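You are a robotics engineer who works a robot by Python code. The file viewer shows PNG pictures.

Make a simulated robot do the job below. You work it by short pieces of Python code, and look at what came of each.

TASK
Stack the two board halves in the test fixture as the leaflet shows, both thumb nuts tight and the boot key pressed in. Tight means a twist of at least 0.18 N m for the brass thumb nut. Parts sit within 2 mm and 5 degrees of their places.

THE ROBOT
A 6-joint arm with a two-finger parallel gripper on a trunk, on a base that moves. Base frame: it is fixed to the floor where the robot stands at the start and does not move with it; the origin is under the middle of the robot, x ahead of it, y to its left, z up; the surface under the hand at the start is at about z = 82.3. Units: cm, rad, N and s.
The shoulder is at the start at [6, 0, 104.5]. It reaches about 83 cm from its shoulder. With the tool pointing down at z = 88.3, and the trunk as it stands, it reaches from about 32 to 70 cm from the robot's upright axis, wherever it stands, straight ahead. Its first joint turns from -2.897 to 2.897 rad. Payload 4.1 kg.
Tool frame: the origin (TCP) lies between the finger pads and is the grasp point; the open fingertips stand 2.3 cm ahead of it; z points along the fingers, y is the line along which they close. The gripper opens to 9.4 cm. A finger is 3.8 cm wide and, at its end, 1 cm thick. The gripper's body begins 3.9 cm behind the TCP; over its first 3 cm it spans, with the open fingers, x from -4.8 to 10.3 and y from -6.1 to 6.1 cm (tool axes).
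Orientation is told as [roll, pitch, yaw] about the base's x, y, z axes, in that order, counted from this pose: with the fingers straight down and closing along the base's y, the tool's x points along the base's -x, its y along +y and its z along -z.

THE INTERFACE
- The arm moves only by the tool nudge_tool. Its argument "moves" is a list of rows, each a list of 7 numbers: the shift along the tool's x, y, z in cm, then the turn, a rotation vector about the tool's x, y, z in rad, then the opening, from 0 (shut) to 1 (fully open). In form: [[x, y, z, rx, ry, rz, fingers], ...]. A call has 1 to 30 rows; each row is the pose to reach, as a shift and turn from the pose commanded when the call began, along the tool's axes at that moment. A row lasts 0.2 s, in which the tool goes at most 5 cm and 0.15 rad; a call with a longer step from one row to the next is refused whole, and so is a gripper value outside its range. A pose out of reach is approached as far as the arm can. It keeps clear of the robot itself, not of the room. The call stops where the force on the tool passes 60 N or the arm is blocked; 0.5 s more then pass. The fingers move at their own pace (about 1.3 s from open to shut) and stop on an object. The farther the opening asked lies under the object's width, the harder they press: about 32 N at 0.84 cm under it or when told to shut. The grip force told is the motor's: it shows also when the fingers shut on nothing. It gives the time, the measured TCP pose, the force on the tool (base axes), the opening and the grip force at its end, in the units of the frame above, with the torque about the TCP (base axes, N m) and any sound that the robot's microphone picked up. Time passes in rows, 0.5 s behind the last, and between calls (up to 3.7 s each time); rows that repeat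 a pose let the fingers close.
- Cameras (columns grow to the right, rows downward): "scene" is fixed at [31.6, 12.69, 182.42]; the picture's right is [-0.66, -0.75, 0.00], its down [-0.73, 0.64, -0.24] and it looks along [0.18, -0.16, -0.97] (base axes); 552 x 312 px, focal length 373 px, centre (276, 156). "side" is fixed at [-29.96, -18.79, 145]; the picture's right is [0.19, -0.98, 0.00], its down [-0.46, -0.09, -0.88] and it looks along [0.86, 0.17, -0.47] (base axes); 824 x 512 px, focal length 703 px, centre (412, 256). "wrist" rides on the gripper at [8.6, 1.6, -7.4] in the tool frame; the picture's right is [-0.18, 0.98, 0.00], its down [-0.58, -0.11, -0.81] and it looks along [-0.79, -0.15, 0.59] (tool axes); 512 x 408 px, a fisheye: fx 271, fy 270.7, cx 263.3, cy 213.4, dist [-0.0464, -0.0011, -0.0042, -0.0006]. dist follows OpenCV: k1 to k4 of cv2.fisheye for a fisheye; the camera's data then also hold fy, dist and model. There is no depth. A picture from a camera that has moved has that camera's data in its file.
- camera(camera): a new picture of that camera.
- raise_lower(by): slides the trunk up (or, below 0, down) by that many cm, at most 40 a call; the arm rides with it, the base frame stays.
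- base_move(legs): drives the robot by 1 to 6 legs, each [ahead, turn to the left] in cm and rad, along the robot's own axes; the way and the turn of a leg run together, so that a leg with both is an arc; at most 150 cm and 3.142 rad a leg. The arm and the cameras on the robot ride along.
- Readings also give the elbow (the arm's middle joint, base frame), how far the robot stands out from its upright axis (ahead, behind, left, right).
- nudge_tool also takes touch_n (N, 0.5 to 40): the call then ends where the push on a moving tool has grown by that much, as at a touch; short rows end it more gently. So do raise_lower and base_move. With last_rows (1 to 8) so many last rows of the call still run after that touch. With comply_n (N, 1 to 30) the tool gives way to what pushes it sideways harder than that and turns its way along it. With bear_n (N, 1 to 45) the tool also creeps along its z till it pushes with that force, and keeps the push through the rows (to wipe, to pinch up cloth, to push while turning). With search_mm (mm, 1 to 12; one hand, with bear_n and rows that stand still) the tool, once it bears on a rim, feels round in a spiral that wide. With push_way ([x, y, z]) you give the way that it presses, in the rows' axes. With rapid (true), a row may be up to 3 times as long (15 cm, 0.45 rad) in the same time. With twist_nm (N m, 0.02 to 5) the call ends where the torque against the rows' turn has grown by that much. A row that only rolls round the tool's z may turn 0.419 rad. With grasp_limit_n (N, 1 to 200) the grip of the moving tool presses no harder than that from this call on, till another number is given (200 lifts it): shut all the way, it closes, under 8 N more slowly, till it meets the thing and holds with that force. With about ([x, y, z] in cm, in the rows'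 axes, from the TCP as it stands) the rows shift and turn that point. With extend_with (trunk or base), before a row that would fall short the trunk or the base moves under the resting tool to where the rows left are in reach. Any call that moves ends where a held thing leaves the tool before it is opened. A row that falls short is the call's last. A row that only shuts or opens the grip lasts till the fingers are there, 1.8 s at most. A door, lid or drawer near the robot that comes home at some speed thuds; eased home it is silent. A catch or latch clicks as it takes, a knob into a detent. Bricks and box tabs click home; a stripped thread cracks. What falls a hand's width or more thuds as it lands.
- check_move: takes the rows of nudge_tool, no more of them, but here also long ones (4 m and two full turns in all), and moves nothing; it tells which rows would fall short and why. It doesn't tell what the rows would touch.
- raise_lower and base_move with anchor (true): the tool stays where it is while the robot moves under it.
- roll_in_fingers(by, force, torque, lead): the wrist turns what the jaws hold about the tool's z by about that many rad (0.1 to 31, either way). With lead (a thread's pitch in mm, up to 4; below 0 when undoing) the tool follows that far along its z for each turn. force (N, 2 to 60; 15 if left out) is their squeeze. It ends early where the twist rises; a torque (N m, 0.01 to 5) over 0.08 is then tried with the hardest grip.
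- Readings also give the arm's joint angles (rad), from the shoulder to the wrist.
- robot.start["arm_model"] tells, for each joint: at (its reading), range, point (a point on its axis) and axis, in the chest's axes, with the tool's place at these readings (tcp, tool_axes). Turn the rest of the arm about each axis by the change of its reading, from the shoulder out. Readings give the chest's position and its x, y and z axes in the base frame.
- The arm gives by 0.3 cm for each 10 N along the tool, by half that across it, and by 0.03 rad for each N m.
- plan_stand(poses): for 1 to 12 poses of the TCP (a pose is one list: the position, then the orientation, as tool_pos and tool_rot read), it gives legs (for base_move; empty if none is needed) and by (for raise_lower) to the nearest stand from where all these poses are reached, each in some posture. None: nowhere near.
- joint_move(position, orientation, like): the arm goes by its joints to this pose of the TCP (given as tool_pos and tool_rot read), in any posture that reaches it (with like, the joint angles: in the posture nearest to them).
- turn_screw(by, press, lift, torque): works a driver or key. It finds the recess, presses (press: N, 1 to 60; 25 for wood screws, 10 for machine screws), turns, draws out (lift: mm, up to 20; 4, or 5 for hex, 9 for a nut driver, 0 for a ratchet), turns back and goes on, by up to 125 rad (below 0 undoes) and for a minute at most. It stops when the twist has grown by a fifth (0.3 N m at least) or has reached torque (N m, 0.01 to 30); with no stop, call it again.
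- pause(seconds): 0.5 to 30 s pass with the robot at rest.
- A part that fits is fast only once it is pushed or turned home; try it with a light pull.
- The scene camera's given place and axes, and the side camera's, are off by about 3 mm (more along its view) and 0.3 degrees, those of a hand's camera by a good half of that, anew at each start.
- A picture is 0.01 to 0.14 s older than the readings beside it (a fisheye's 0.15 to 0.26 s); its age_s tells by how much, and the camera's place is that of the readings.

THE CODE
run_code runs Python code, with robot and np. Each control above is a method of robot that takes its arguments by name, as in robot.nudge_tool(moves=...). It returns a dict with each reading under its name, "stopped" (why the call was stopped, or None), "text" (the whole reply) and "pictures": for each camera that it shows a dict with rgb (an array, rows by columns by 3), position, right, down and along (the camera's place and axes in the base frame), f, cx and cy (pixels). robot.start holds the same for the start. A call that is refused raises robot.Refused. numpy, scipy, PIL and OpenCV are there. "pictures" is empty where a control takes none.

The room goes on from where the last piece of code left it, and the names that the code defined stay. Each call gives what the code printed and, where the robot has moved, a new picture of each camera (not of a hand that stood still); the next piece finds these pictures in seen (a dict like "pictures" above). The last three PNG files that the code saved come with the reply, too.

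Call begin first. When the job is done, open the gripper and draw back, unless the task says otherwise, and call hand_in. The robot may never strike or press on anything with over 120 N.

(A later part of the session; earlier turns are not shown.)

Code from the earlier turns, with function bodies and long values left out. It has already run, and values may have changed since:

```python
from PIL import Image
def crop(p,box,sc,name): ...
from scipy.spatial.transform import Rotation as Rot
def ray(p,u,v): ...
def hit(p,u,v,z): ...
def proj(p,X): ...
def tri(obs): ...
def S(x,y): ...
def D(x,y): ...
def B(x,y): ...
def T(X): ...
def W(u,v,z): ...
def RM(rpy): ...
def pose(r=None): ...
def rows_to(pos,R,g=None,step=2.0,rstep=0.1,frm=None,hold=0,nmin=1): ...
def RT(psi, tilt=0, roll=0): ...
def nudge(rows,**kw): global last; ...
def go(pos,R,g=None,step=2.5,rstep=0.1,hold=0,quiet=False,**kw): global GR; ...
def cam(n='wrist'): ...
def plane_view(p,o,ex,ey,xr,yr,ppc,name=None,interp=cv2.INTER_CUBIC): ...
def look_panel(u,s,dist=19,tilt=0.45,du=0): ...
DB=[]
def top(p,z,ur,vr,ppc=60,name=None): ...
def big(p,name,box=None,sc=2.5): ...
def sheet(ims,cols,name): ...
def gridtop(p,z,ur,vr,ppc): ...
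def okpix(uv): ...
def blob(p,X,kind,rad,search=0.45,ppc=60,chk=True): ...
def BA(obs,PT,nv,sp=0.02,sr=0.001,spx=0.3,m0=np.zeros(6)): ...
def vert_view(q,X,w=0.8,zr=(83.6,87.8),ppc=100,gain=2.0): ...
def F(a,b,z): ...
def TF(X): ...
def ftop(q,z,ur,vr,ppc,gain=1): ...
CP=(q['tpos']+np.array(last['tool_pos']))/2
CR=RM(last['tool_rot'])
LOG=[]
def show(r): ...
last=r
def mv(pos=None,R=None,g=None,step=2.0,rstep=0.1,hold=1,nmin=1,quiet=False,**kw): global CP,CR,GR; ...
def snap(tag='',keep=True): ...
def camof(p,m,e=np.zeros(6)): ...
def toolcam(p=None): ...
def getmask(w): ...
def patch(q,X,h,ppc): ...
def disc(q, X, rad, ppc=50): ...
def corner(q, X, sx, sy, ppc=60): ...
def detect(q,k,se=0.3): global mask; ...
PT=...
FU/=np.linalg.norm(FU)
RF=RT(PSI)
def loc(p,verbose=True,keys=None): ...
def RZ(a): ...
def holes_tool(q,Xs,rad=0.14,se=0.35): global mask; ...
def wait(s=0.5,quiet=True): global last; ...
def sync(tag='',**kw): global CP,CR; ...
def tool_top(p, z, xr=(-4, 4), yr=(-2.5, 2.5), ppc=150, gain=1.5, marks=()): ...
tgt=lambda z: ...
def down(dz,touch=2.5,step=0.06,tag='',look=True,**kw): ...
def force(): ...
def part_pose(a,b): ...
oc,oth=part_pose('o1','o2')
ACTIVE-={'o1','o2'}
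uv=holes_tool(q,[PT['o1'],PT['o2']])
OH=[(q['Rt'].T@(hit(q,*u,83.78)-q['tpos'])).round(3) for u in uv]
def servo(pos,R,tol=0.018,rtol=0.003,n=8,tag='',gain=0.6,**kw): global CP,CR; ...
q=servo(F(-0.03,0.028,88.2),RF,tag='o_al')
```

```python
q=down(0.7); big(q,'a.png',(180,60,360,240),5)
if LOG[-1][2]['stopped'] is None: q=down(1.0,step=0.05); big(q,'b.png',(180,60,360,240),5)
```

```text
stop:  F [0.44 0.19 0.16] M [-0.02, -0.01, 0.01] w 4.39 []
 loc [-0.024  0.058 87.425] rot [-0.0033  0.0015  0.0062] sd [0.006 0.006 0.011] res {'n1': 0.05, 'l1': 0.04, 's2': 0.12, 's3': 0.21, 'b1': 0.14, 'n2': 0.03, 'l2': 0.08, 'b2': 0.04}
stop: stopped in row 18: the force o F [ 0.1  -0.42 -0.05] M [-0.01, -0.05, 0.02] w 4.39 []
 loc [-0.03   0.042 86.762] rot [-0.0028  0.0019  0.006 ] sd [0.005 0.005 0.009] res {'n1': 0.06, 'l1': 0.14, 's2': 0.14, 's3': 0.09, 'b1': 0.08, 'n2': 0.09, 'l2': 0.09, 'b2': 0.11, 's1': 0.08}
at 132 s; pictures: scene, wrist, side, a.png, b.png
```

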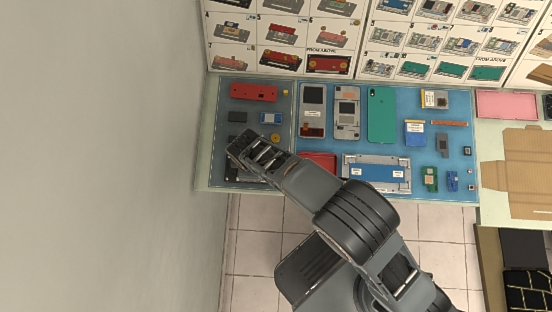

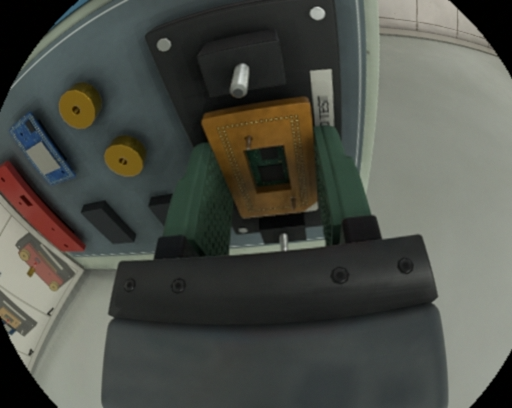

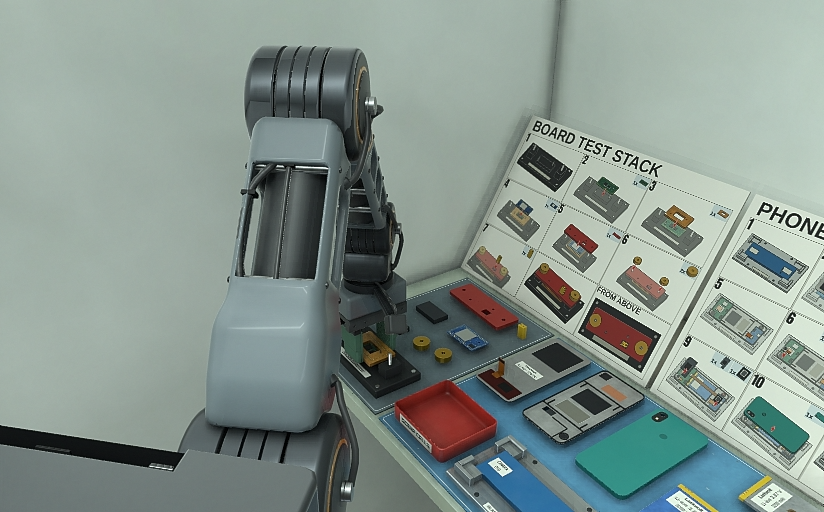

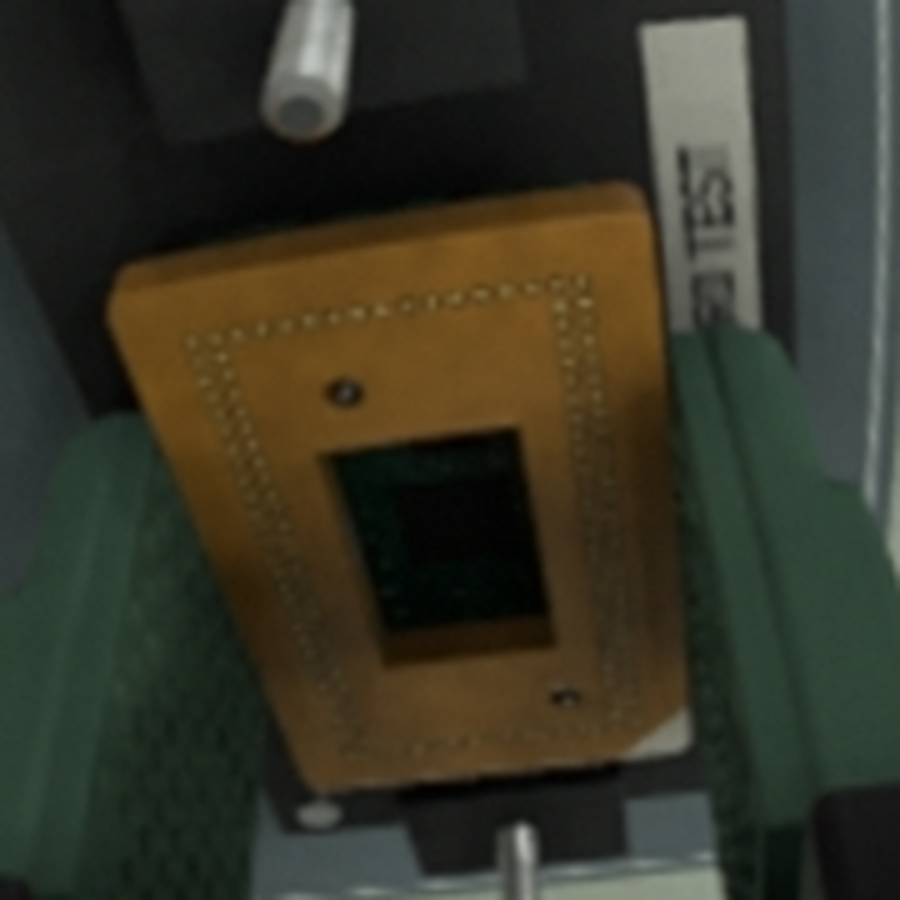

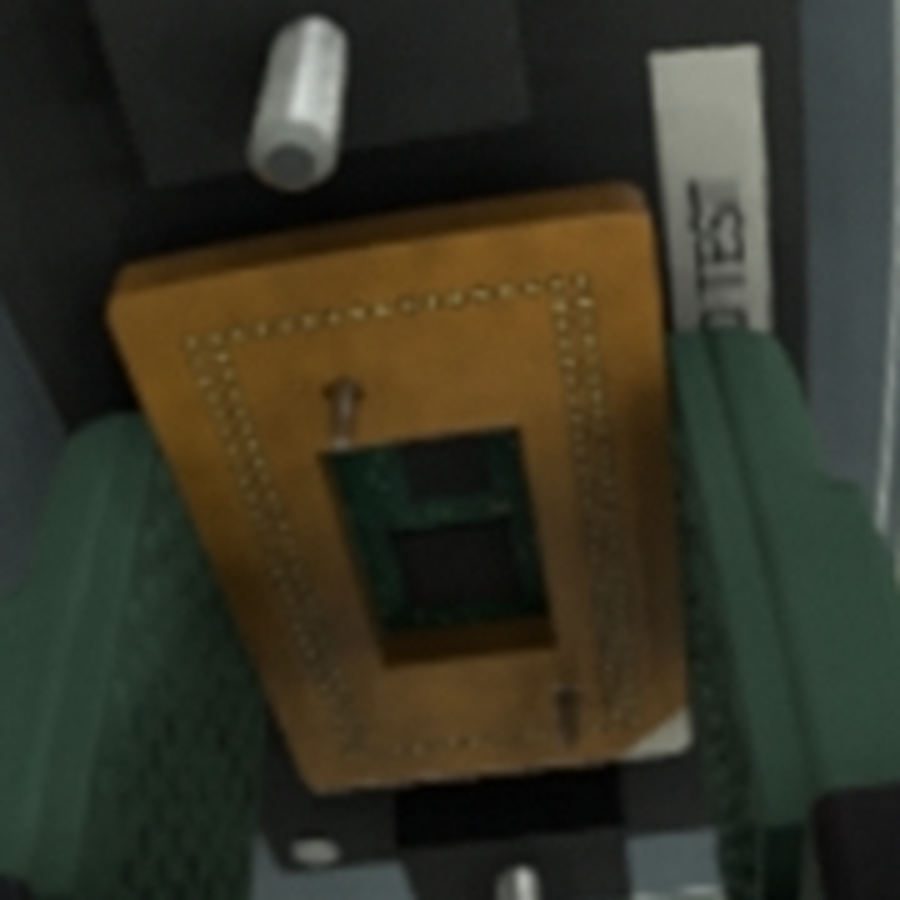

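```python
mv(CP-[0,0,0.1],quiet=True); print(force()); loc(snap('',False))
mv(CP+[0,0,0.1],quiet=True)
mv(g=5.4/9.4,hold=2)
q=sync('o_rel')
mv(F(0,0,88.8),RF,step=0.5,quiet=True); q=sync('o_done'); big(q,'a.png')
mv(F(0,0,90.5),RF,g=4.6/9.4,quiet=True)
bc,bth=part_pose('b1','b2'); print(bc,bth)
mv(F(bc[0],bc[1],90.5),RZ(bth),quiet=True)
mv(F(bc[0],bc[1],87),RZ(bth),quiet=True); q=sync('b_hover')
mv(F(bc[0],bc[1],85.38),RZ(bth),step=0.3,touch_n=4); q=sync('b_low'); big(q,'b.png')
print([(q['Rt'].T@(PT[k]-q['tpos'])).round(3) for k in('b1','b2')])
```

```text
[ 0.18 -0.41  2.71]
 loc [-0.031  0.039 86.758] rot [-0.0013  0.0019  0.0057] sd [0.005 0.005 0.009] res {'n1': 0.07, 'l1': 0.11, 's2': 0.1, 's3': 0.1, 'b1': 0.17, 'n2': 0.04, 'l2': 0.04, 'b2': 0.07, 's1': 0.06}
t 135.4 F-frame [-0.07  0.03 86.82] rot [0.002, -0.003, 0.799] F [-0.5, -0.3, 0.8] M [-0.02, 0.02, -0.01] w 5.37 gf 0.0 ['mean force: [-0.1, -0.01, 0.2]']
 loc [-0.033  0.032 86.759] rot [-0.0024  0.0019  0.0058] sd [0.005 0.005 0.009] res {'n1': 0.06, 'l1': 0.14, 's2': 0.07, 's3': 0.08, 'b1': 0.08, 'n2': 0.1, 'l2': 0.1, 'b2': 0.04, 's1': 0.01}
 loc [ 0.049  0.017 88.826] rot [-0.0023  0.0012 -0.0033] sd [0.007 0.007 0.012] res {'n1': 0.05, 'l1': 0.03, 's2': 0.02, 's3': 0.19, 'b1': 0.01, 'n2': 0.07, 'l2': 0.03, 'b2': 0.03}
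[ 3.98929647 15.03798668] 0.002049007591796548
 loc [ 3.916 15.122 86.995] rot [-0.001  -0.0062  0.0038] sd [0.008 0.008 0.01 ] res {'n1': 0.24, 's2': 0.0, 'b1': 0.38, 'n2': 0.21, 'b2': 0.11, 'r2': 0.03}
t 144.0 F-frame [ 3.98 14.88 85.4 ] rot [-0.007, -0.002, 0.798] F [-0.7, 0.0, 0.5] M [-0.04, 0.02, -0.01] w 4.57 gf 0.1 []
 loc [ 3.946 14.973 85.391] rot [0.0072 0.0008 0.0042] sd [0.008 0.007 0.009] res {'n1': 0.26, 's2': 0.07, 'b1': 0.47, 'n2': 0.32, 'b2': 0.02, 'r2': 0.08}
[array([-2.255,  0.844,  2.013]), array([ 2.145, -0.545,  2.03 ])]
at 144 s; pictures: scene, wrist, side, a.png, b.png
```

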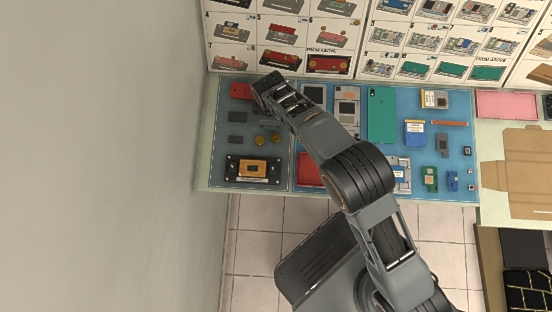

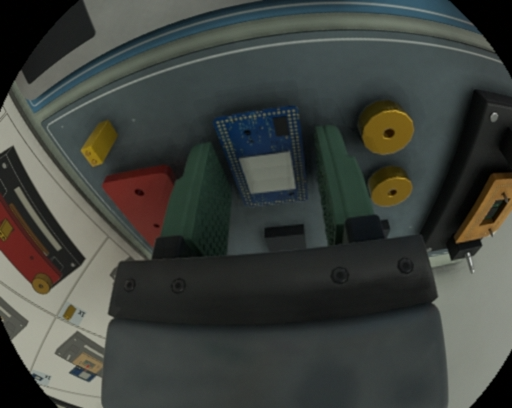

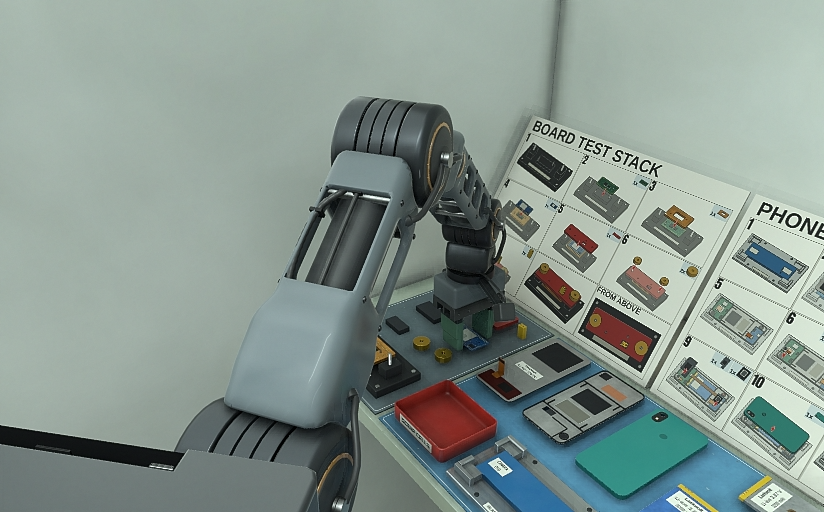

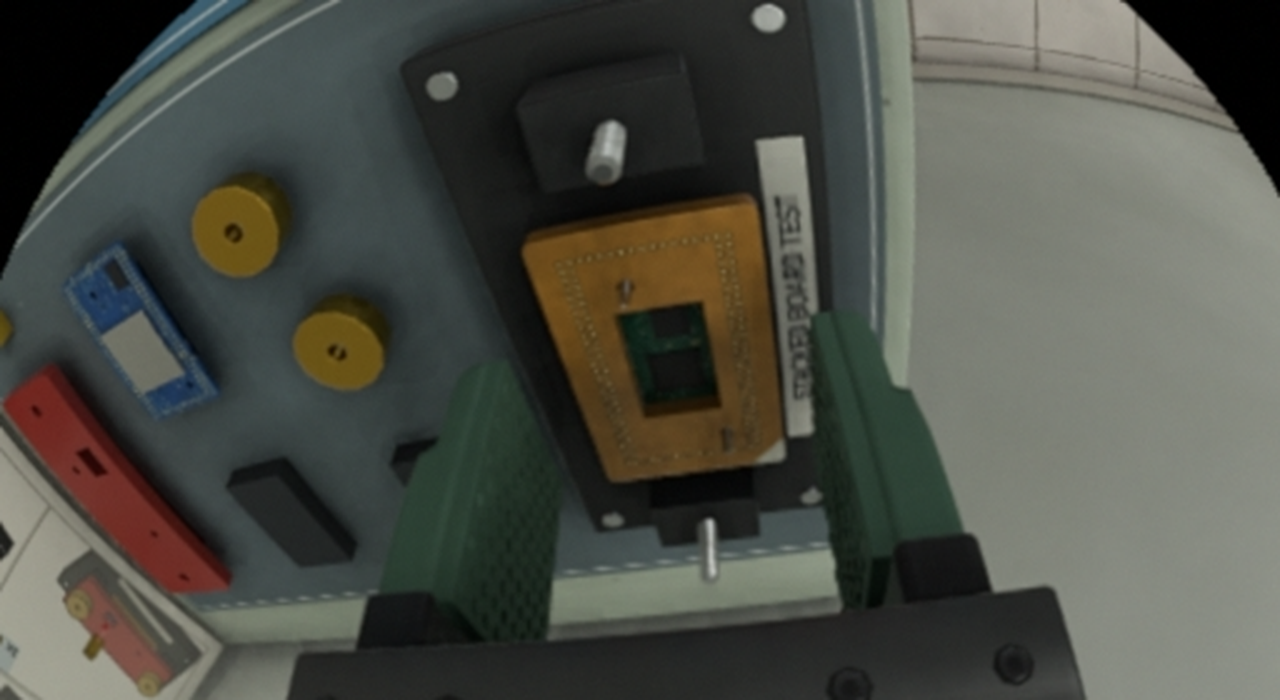

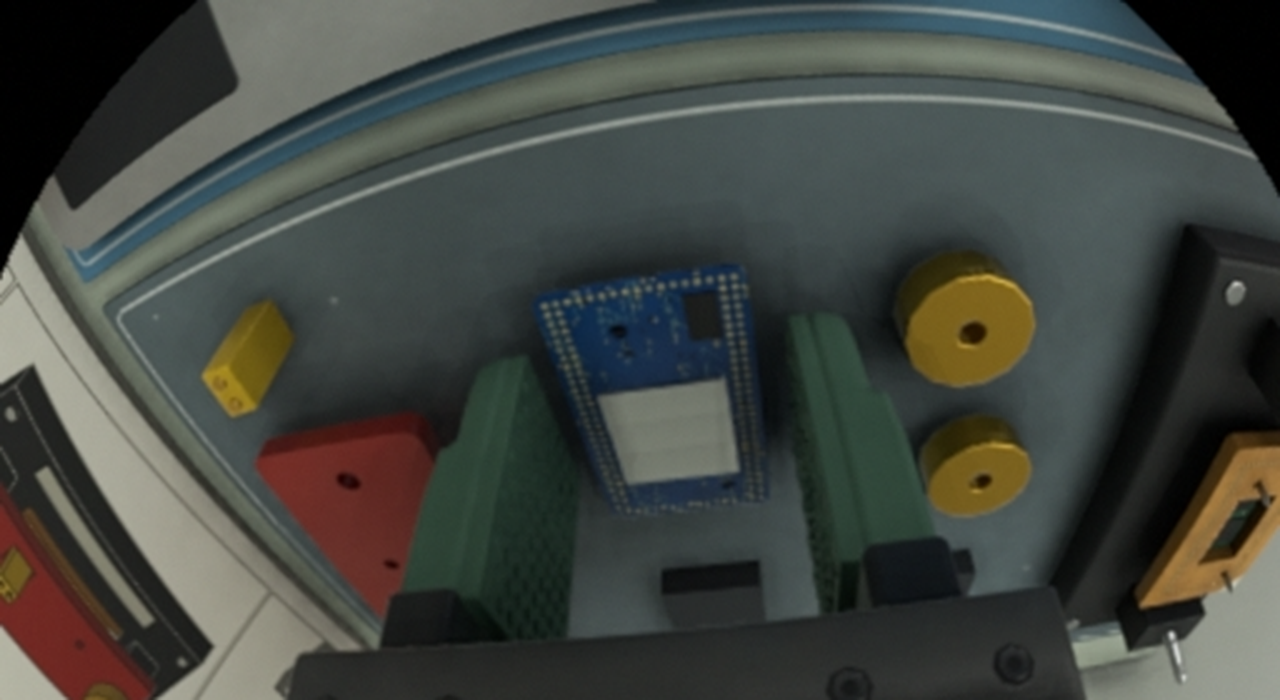

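```python
mv(g=0,hold=3,grasp_limit_n=12)
ACTIVE-={'b1','b2'}
q=sync('b_grip'); qb=q
uv=holes_tool(q,[PT['b1'],PT['b2']]); BH=[(q['Rt'].T@(hit(q,*u,83.37)-q['tpos'])).round(3) for u in uv]; print(BH)
mv(CP+[0,0,0.9],step=0.15,quiet=True); print(force(),last['grip_width'])
q=sync('b_lift'); big(q,'a.png')
mk=[(h[0],h[1],.2) for h in BH]
sheet([tool_top(qb,BH[0][2],marks=mk),tool_top(q,BH[0][2],marks=mk)],1,'b.png')
```

```text
t 146.8 F-frame [ 3.96 14.89 85.39] rot [-0.007, -0.002, 0.798] F [0.5, 0.1, 0.2] M [0.0, -0.01, 0.01] w 3.54 gf 9.9 ['mean force: [-0.11, -0.03, 0.18]']
 loc [ 3.932 14.96  85.379] rot [0.0075 0.0012 0.0041] sd [0.01  0.008 0.008] res {'n1': 0.31, 'r4': 0.07, 's2': 0.09, 'n2': 0.28, 'r2': 0.13}
[array([-2.259,  0.917,  2.004]), array([ 2.153, -0.467,  2.009])]
[ 0.06 -0.36  0.03] 3.54
 loc [ 4.006 14.97  86.251] rot [0.0072 0.0014 0.0044] sd [0.009 0.008 0.009] res {'n1': 0.28, 'r4': 0.09, 's2': 0.04, 'n2': 0.21, 'r2': 0.16}
at 150 s; pictures: scene, wrist, side, a.png, b.png
```

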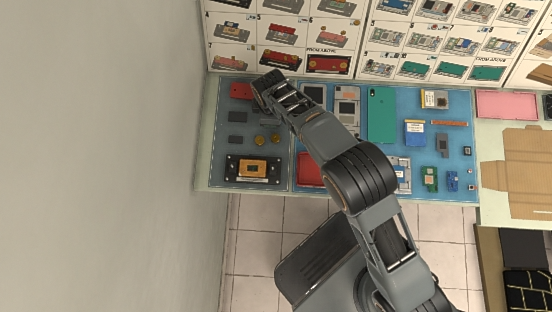

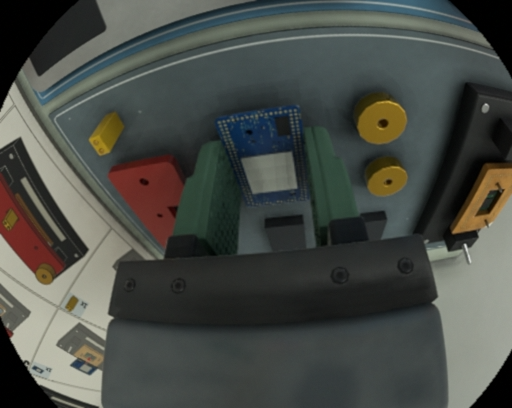

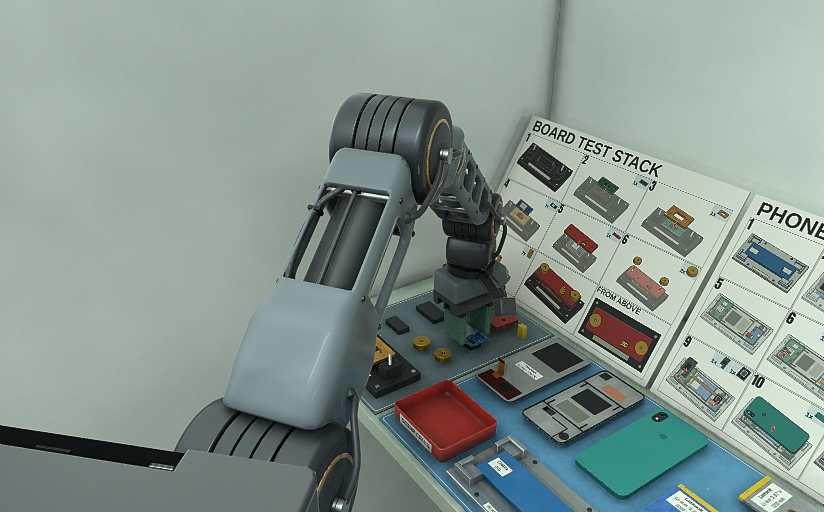

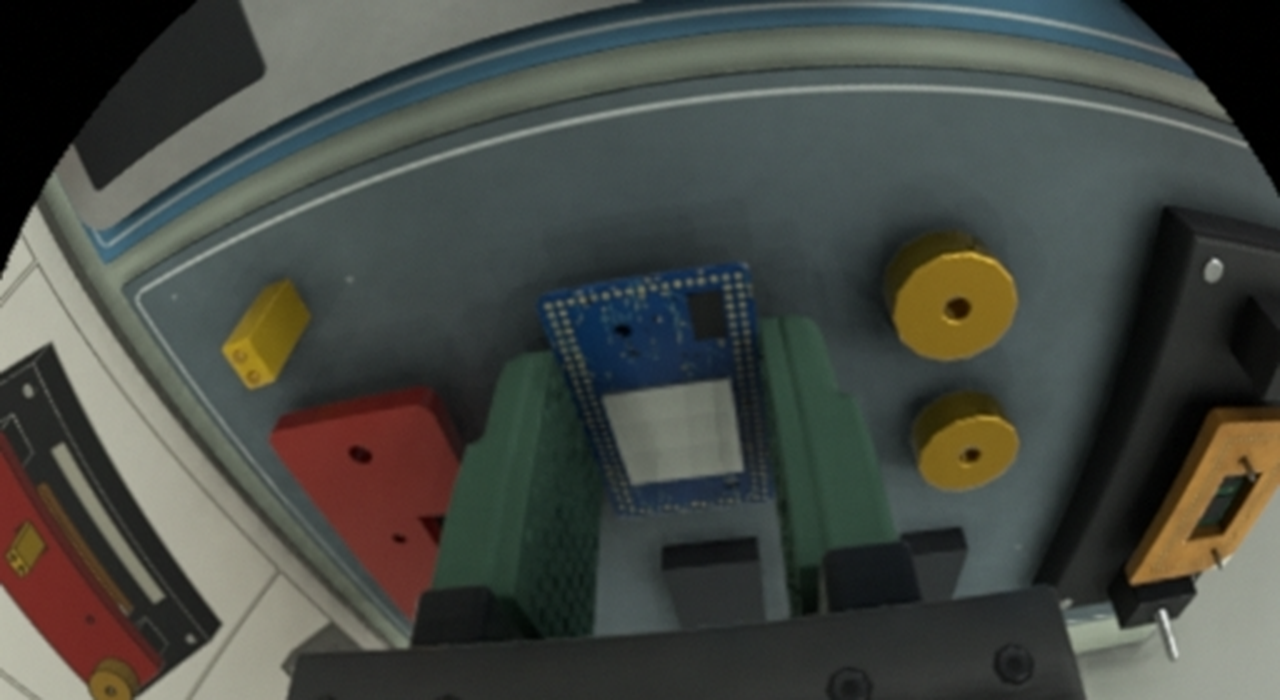

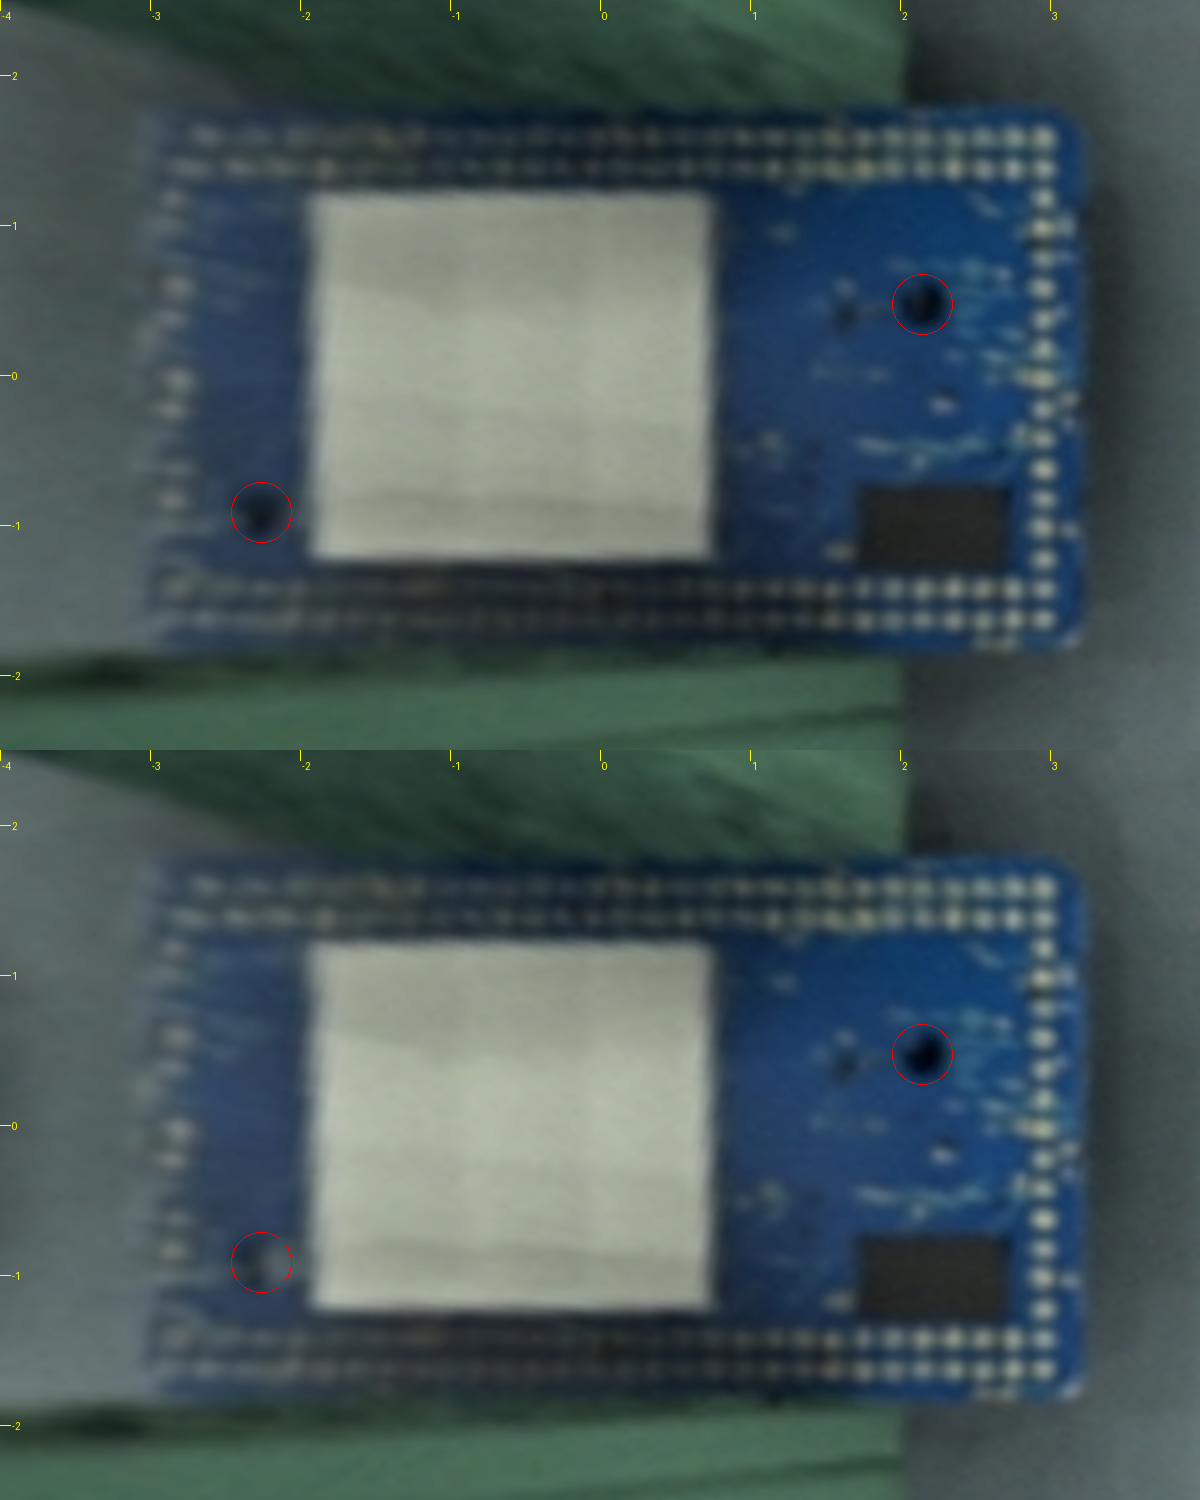

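```python
mv(CP+[0,0,4.3],quiet=True)
mv(F(0,0,90.6),RF,quiet=True)
mv(F(-0.05,0.025,88.8),RF,quiet=True); q=sync('b_over')
q=servo(F(-0.05,0.025,88.2),RF,tag='b_al',rtol=0.006); loc(DB[-1])
Image.fromarray(tool_top(q,BH[0][2],ppc=100,marks=mk)).save('b.png')
big(q,'a.png')
```

```text
loc [-0.129  0.062 88.935] rot [-0.0057 -0.0004 -0.0047] sd [0.008 0.007 0.013] res {'n1': 0.06, 'l1': 0.09, 's2': 0.04, 'n2': 0.05, 'l2': 0.05}
 err [0.055 0.033 0.004] [-0.0011 -0.0029  0.0034] [0.32, -0.1, 0.03]
 err [-0.051  0.023  0.005] [-0.0005 -0.0035  0.0039] [0.13, 0.2, 0.1]
 err [ 0.005 -0.035 -0.023] [-0.0011 -0.0031  0.0036] [-0.11, 0.02, -0.28]
 err [ 0.007 -0.035 -0.02 ] [-0.0011 -0.0031  0.0036] [0.26, 0.07, -0.33]
 err [ 0.005 -0.033 -0.023] [-0.0011 -0.0031  0.0035] [0.06, -0.08, 0.2]
 err [-0.025  0.048  0.01 ] [-0.0016 -0.003   0.0038] [0.35, -0.17, 0.16]
 err [ 0.041 -0.015 -0.003] [-0.0025 -0.0024 -0.0018] [0.24, -0.14, -0.33]
 err [ 0.041 -0.014 -0.006] [-0.0025 -0.0025 -0.0016] [0.06, 0.36, -0.3]
 loc [-0.009  0.011 88.194] rot [ 0.0035 -0.     -0.0016] sd [0.008 0.007 0.013] res {'n1': 0.06, 'l1': 0.09, 's2': 0.1, 'n2': 0.06, 'l2': 0.09}
at 164 s; pictures: scene, wrist, side, b.png, a.png
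```

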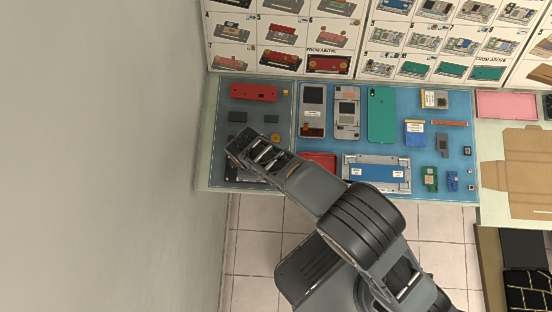

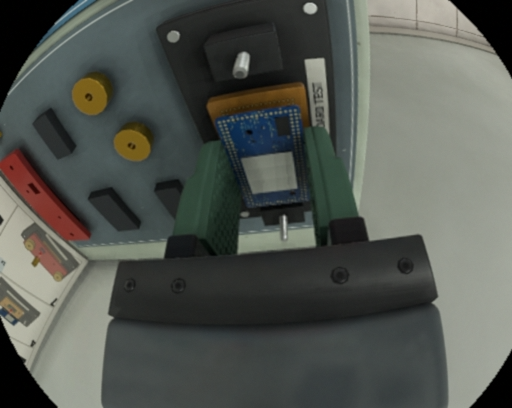

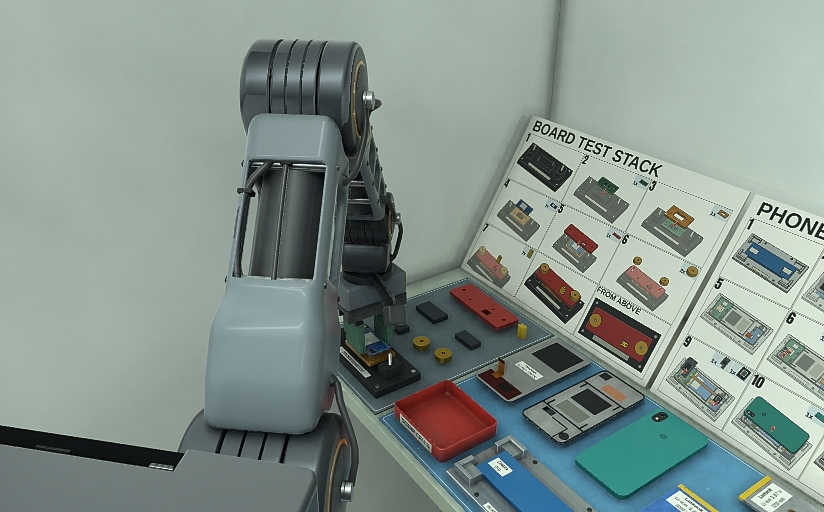

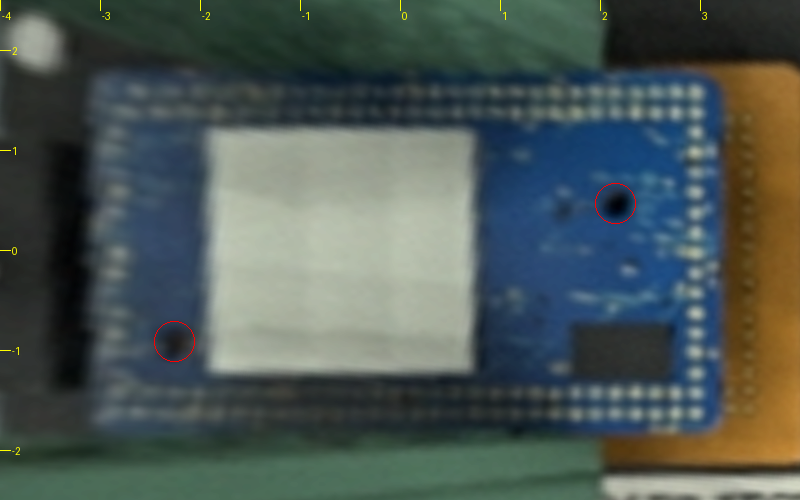

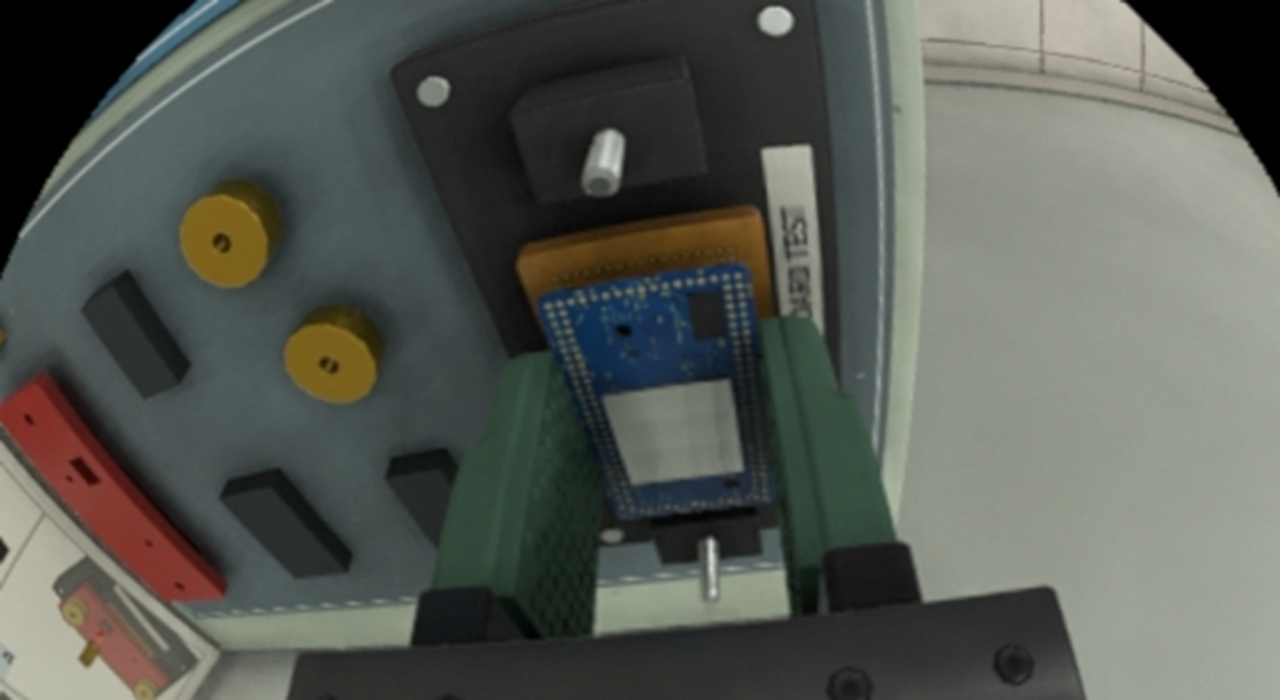

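```python
mv(CP-0.02*FU-[0,0,0.12],quiet=True); wait(); loc(snap('',False))
q=down(0.4,step=0.05); big(q,'a.png',(180,60,360,240),5)
if LOG[-1][2]['stopped'] is None: q=down(0.45,step=0.04); big(q,'b.png',(180,60,360,240),5)
```

```text
loc [-0.012  0.007 88.078] rot [ 0.0039  0.0003 -0.0019] sd [0.007 0.007 0.012] res {'n1': 0.09, 'l1': 0.03, 's2': 0.02, 'n2': 0.01, 'l2': 0.03}
stop:  F [-0.04 -0.28  0.26] M [0.01, -0.03, -0.01] w 3.54 []
 loc [-0.048  0.005 87.686] rot [ 0.0037 -0.0005 -0.0019] sd [0.007 0.006 0.012] res {'n1': 0.15, 'l1': 0.06, 's2': 0.03, 'n2': 0.01, 'l2': 0.06}
stop: stopped in row 11: the force o F [0.21 0.2  0.62] M [-0.02, 0.0, 0.02] w 3.54 []
 loc [-0.049 -0.012 87.374] rot [ 0.0027 -0.0008 -0.0015] sd [0.007 0.006 0.012] res {'n1': 0.11, 'l1': 0.05, 's2': 0.06, 'n2': 0.04, 'l2': 0.14}
at 171 s; pictures: scene, wrist, side, a.png, b.png
```

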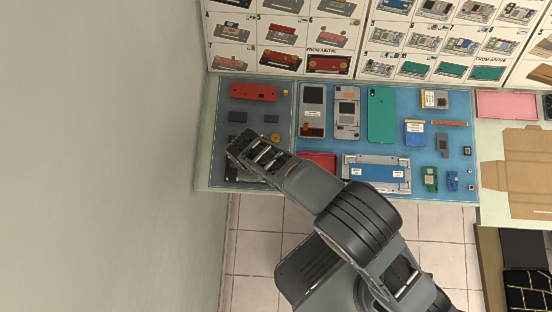

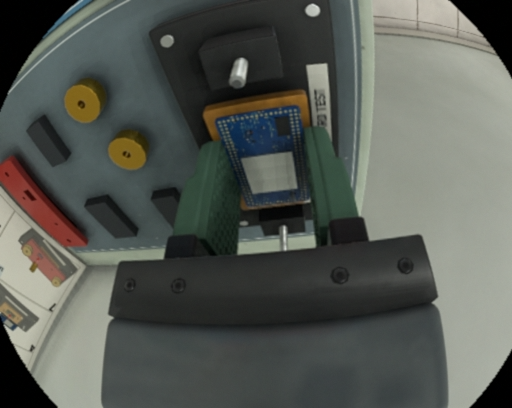

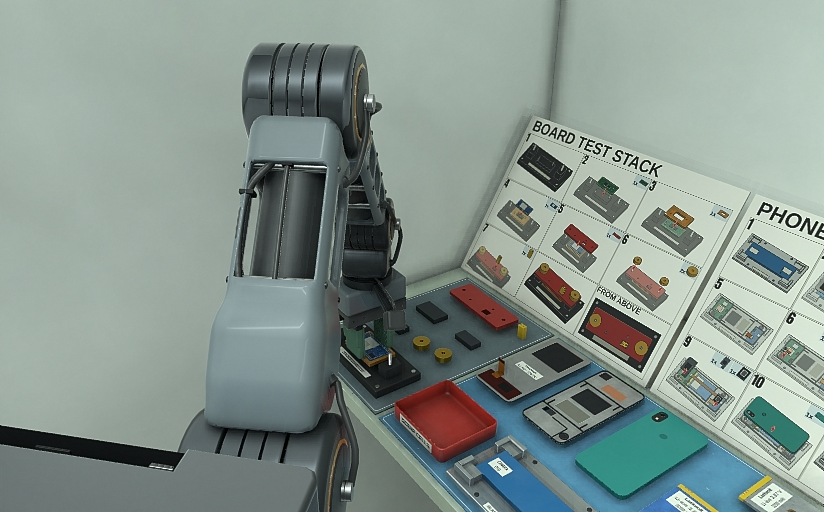

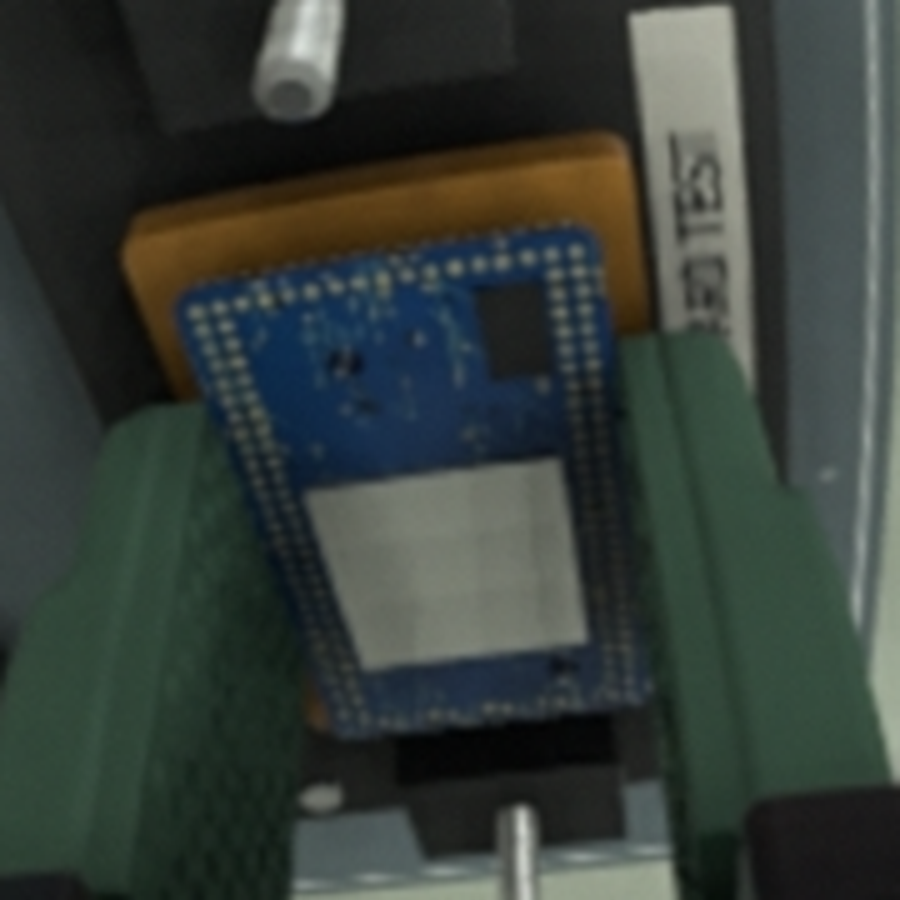

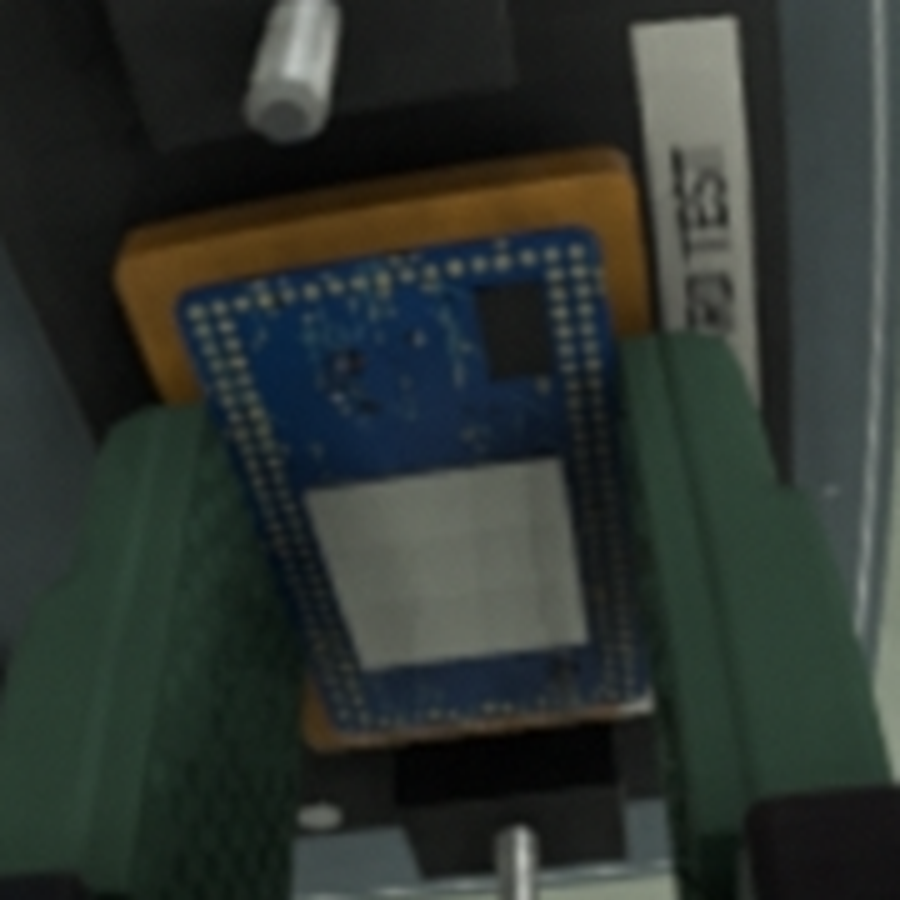

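```python
mv(CP+[0,0,0.07],quiet=True)
mv(g=4.6/9.4,hold=2)
q=sync('b_rel')
mv(F(0,0,89),RF,step=0.5,quiet=True); q=sync('b_done'); big(q,'a.png')
im1=ftop(q,85.28,(-4.5,4.5),(-3,3),100,1.5)
mv(F(0,0,91),RF,g=1,quiet=True)
mv(F(0,0,91),RT(0),quiet=True,rstep=0.12); q=sync('b_done0')
im2=ftop(q,85.28,(-4.5,4.5),(-3,3),100,1.5)
sheet([im1,im2],1,'b.png')
```

```text
t 172.5 F-frame [-0.03 -0.   87.51] rot [-0.001, 0.0, 0.789] F [0.4, 0.1, -0.9] M [-0.02, 0.03, 0.02] w 4.64 gf 0.1 ['mean force: [-0.1, 0.08, -0.04]']
 loc [-0.071  0.04  87.462] rot [ 0.0029 -0.0001 -0.0012] sd [0.007 0.006 0.01 ] res {'n1': 0.04, 'l1': 0.09, 's2': 0.06, 's3': 0.12, 'n2': 0.1, 'l2': 0.01}
 loc [ 0.009  0.035 88.975] rot [ 0.002   0.0002 -0.0009] sd [0.008 0.007 0.012] res {'n1': 0.04, 'l1': 0.07, 's2': 0.04, 's3': 0.28, 'n2': 0.04, 'l2': 0.12}
 loc [-0.011 -0.078 91.017] rot [-0.0023  0.0025 -1.5739] sd [0.009 0.01  0.014] res {'l3': 0.09, 'n1': 0.19, 'l1': 0.14, 'l4': 0.11, 's2': 0.88, 'l2': 0.14, 's4': 0.27, 's1': 0.25}
at 180 s; pictures: scene, wrist, side, a.png, b.png
```

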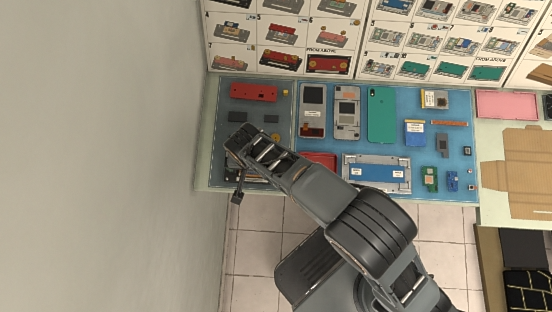

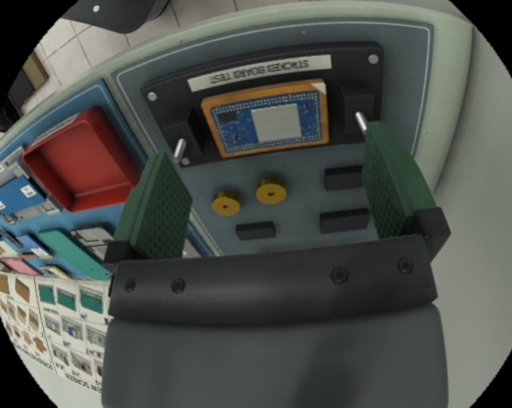

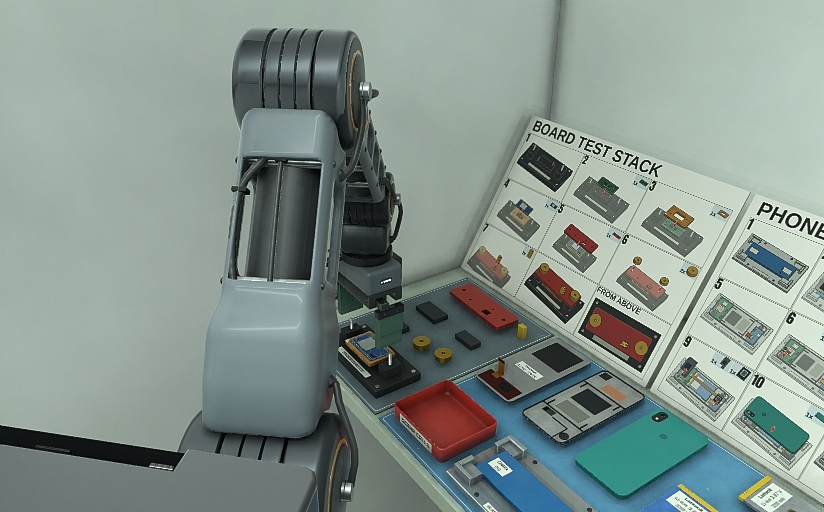

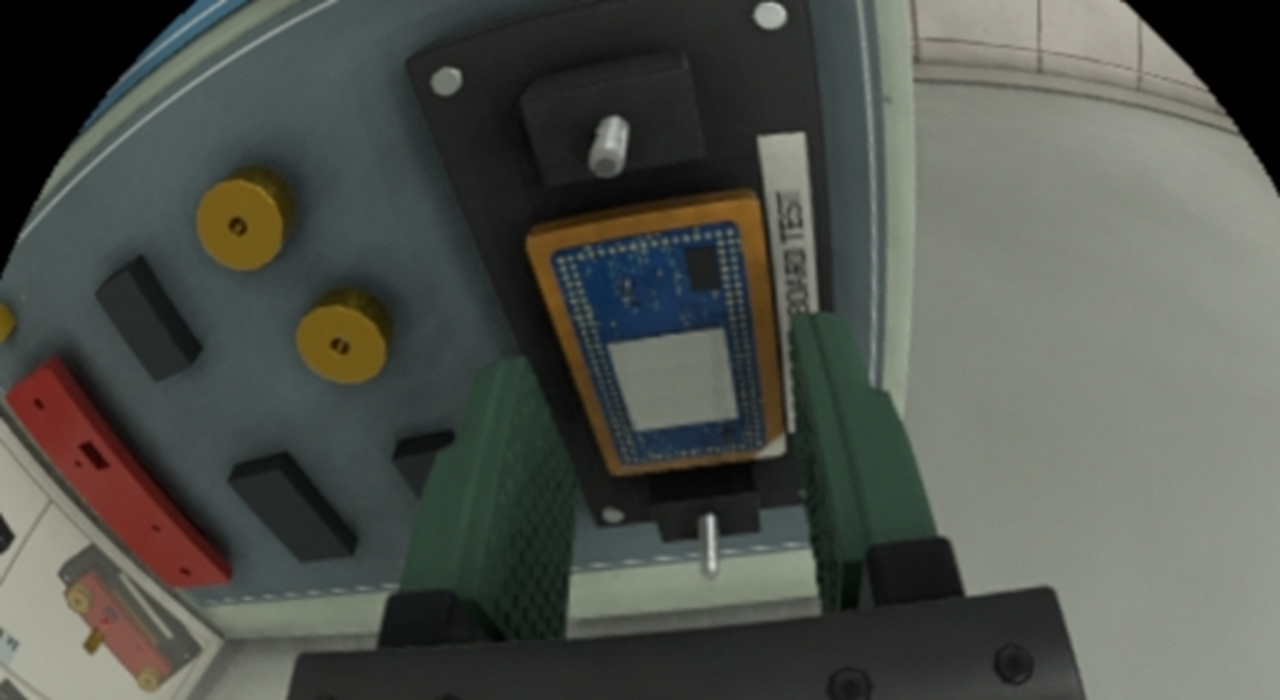

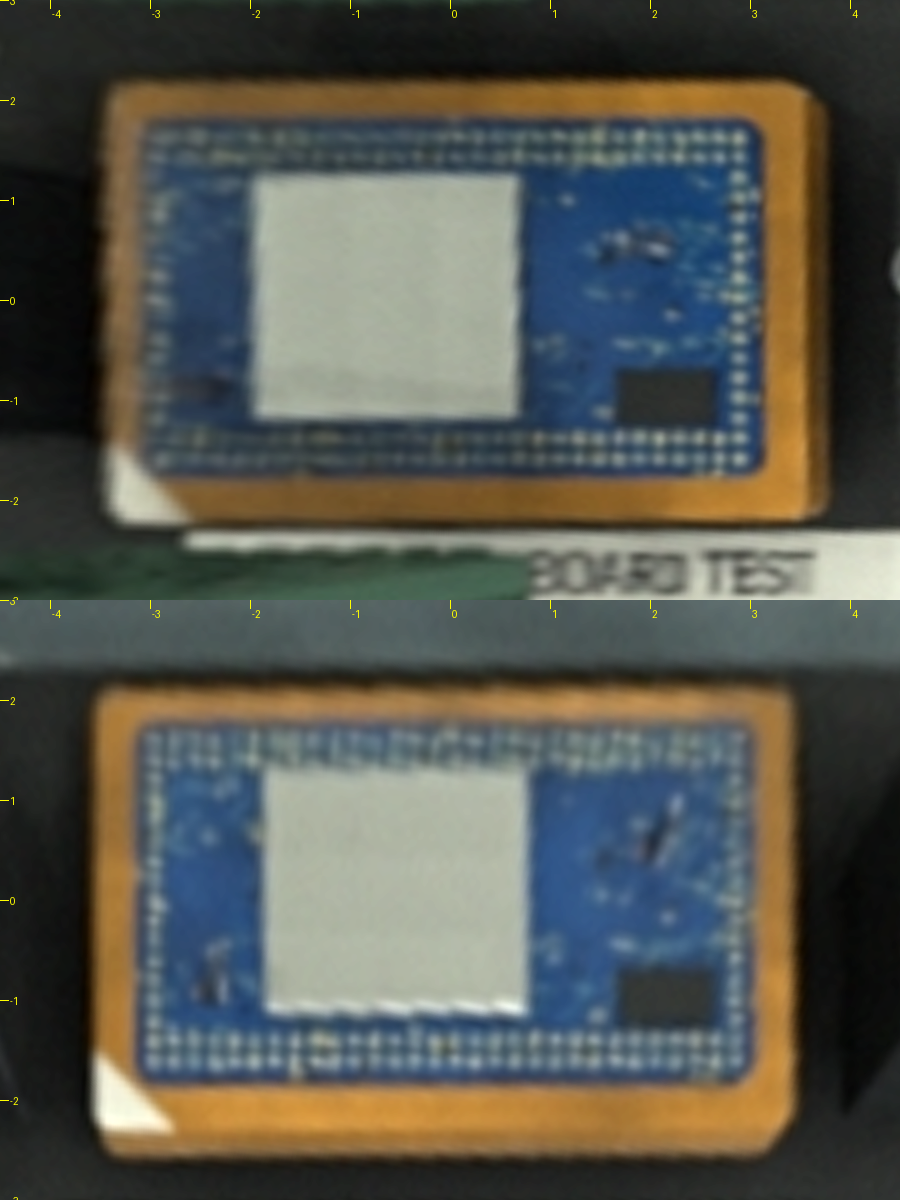

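```python
d=TF(PT['r2'])-TF(PT['r1']); rth=np.arctan2(d[1],d[0]); rc=(TF(PT['r2'])+TF(PT['r1']))[:2]/2; print(rc,rth)
mv(F(1,10,91),RZ(rth),g=5.6/9.4,quiet=True,rstep=0.12)
mv(F(3,rc[1]-0.2,90),RZ(rth),quiet=True); q=sync('r_hi'); big(q,'a.png')
Image.fromarray(ftop(q,83.85,(-9,9),(19,26),80,1.3)).save('b.png')
mv(F(rc[0],rc[1],87.2),RZ(rth),quiet=True); q=sync('r_hover')
```

```text
[-1.51276094 22.49589644] -0.04684164764683427
 loc [ 3.121 22.329 90.061] rot [-0.0049 -0.0022 -0.047 ] sd [0.012 0.01  0.015] res {'n1': 0.11, 'r4': 0.05, 'r3': 0.18, 'n2': 0.11, 'r1': 0.11, 'r2': 0.07}
 loc [-1.615 22.55  87.168] rot [ 0.0017 -0.001  -0.0475] sd [0.011 0.008 0.018] res {'r4': 0.09, 'r3': 0.08, 'r1': 0.11, 'r2': 0.07}
at 187 s; pictures: scene, wrist, side, a.png, b.png
```

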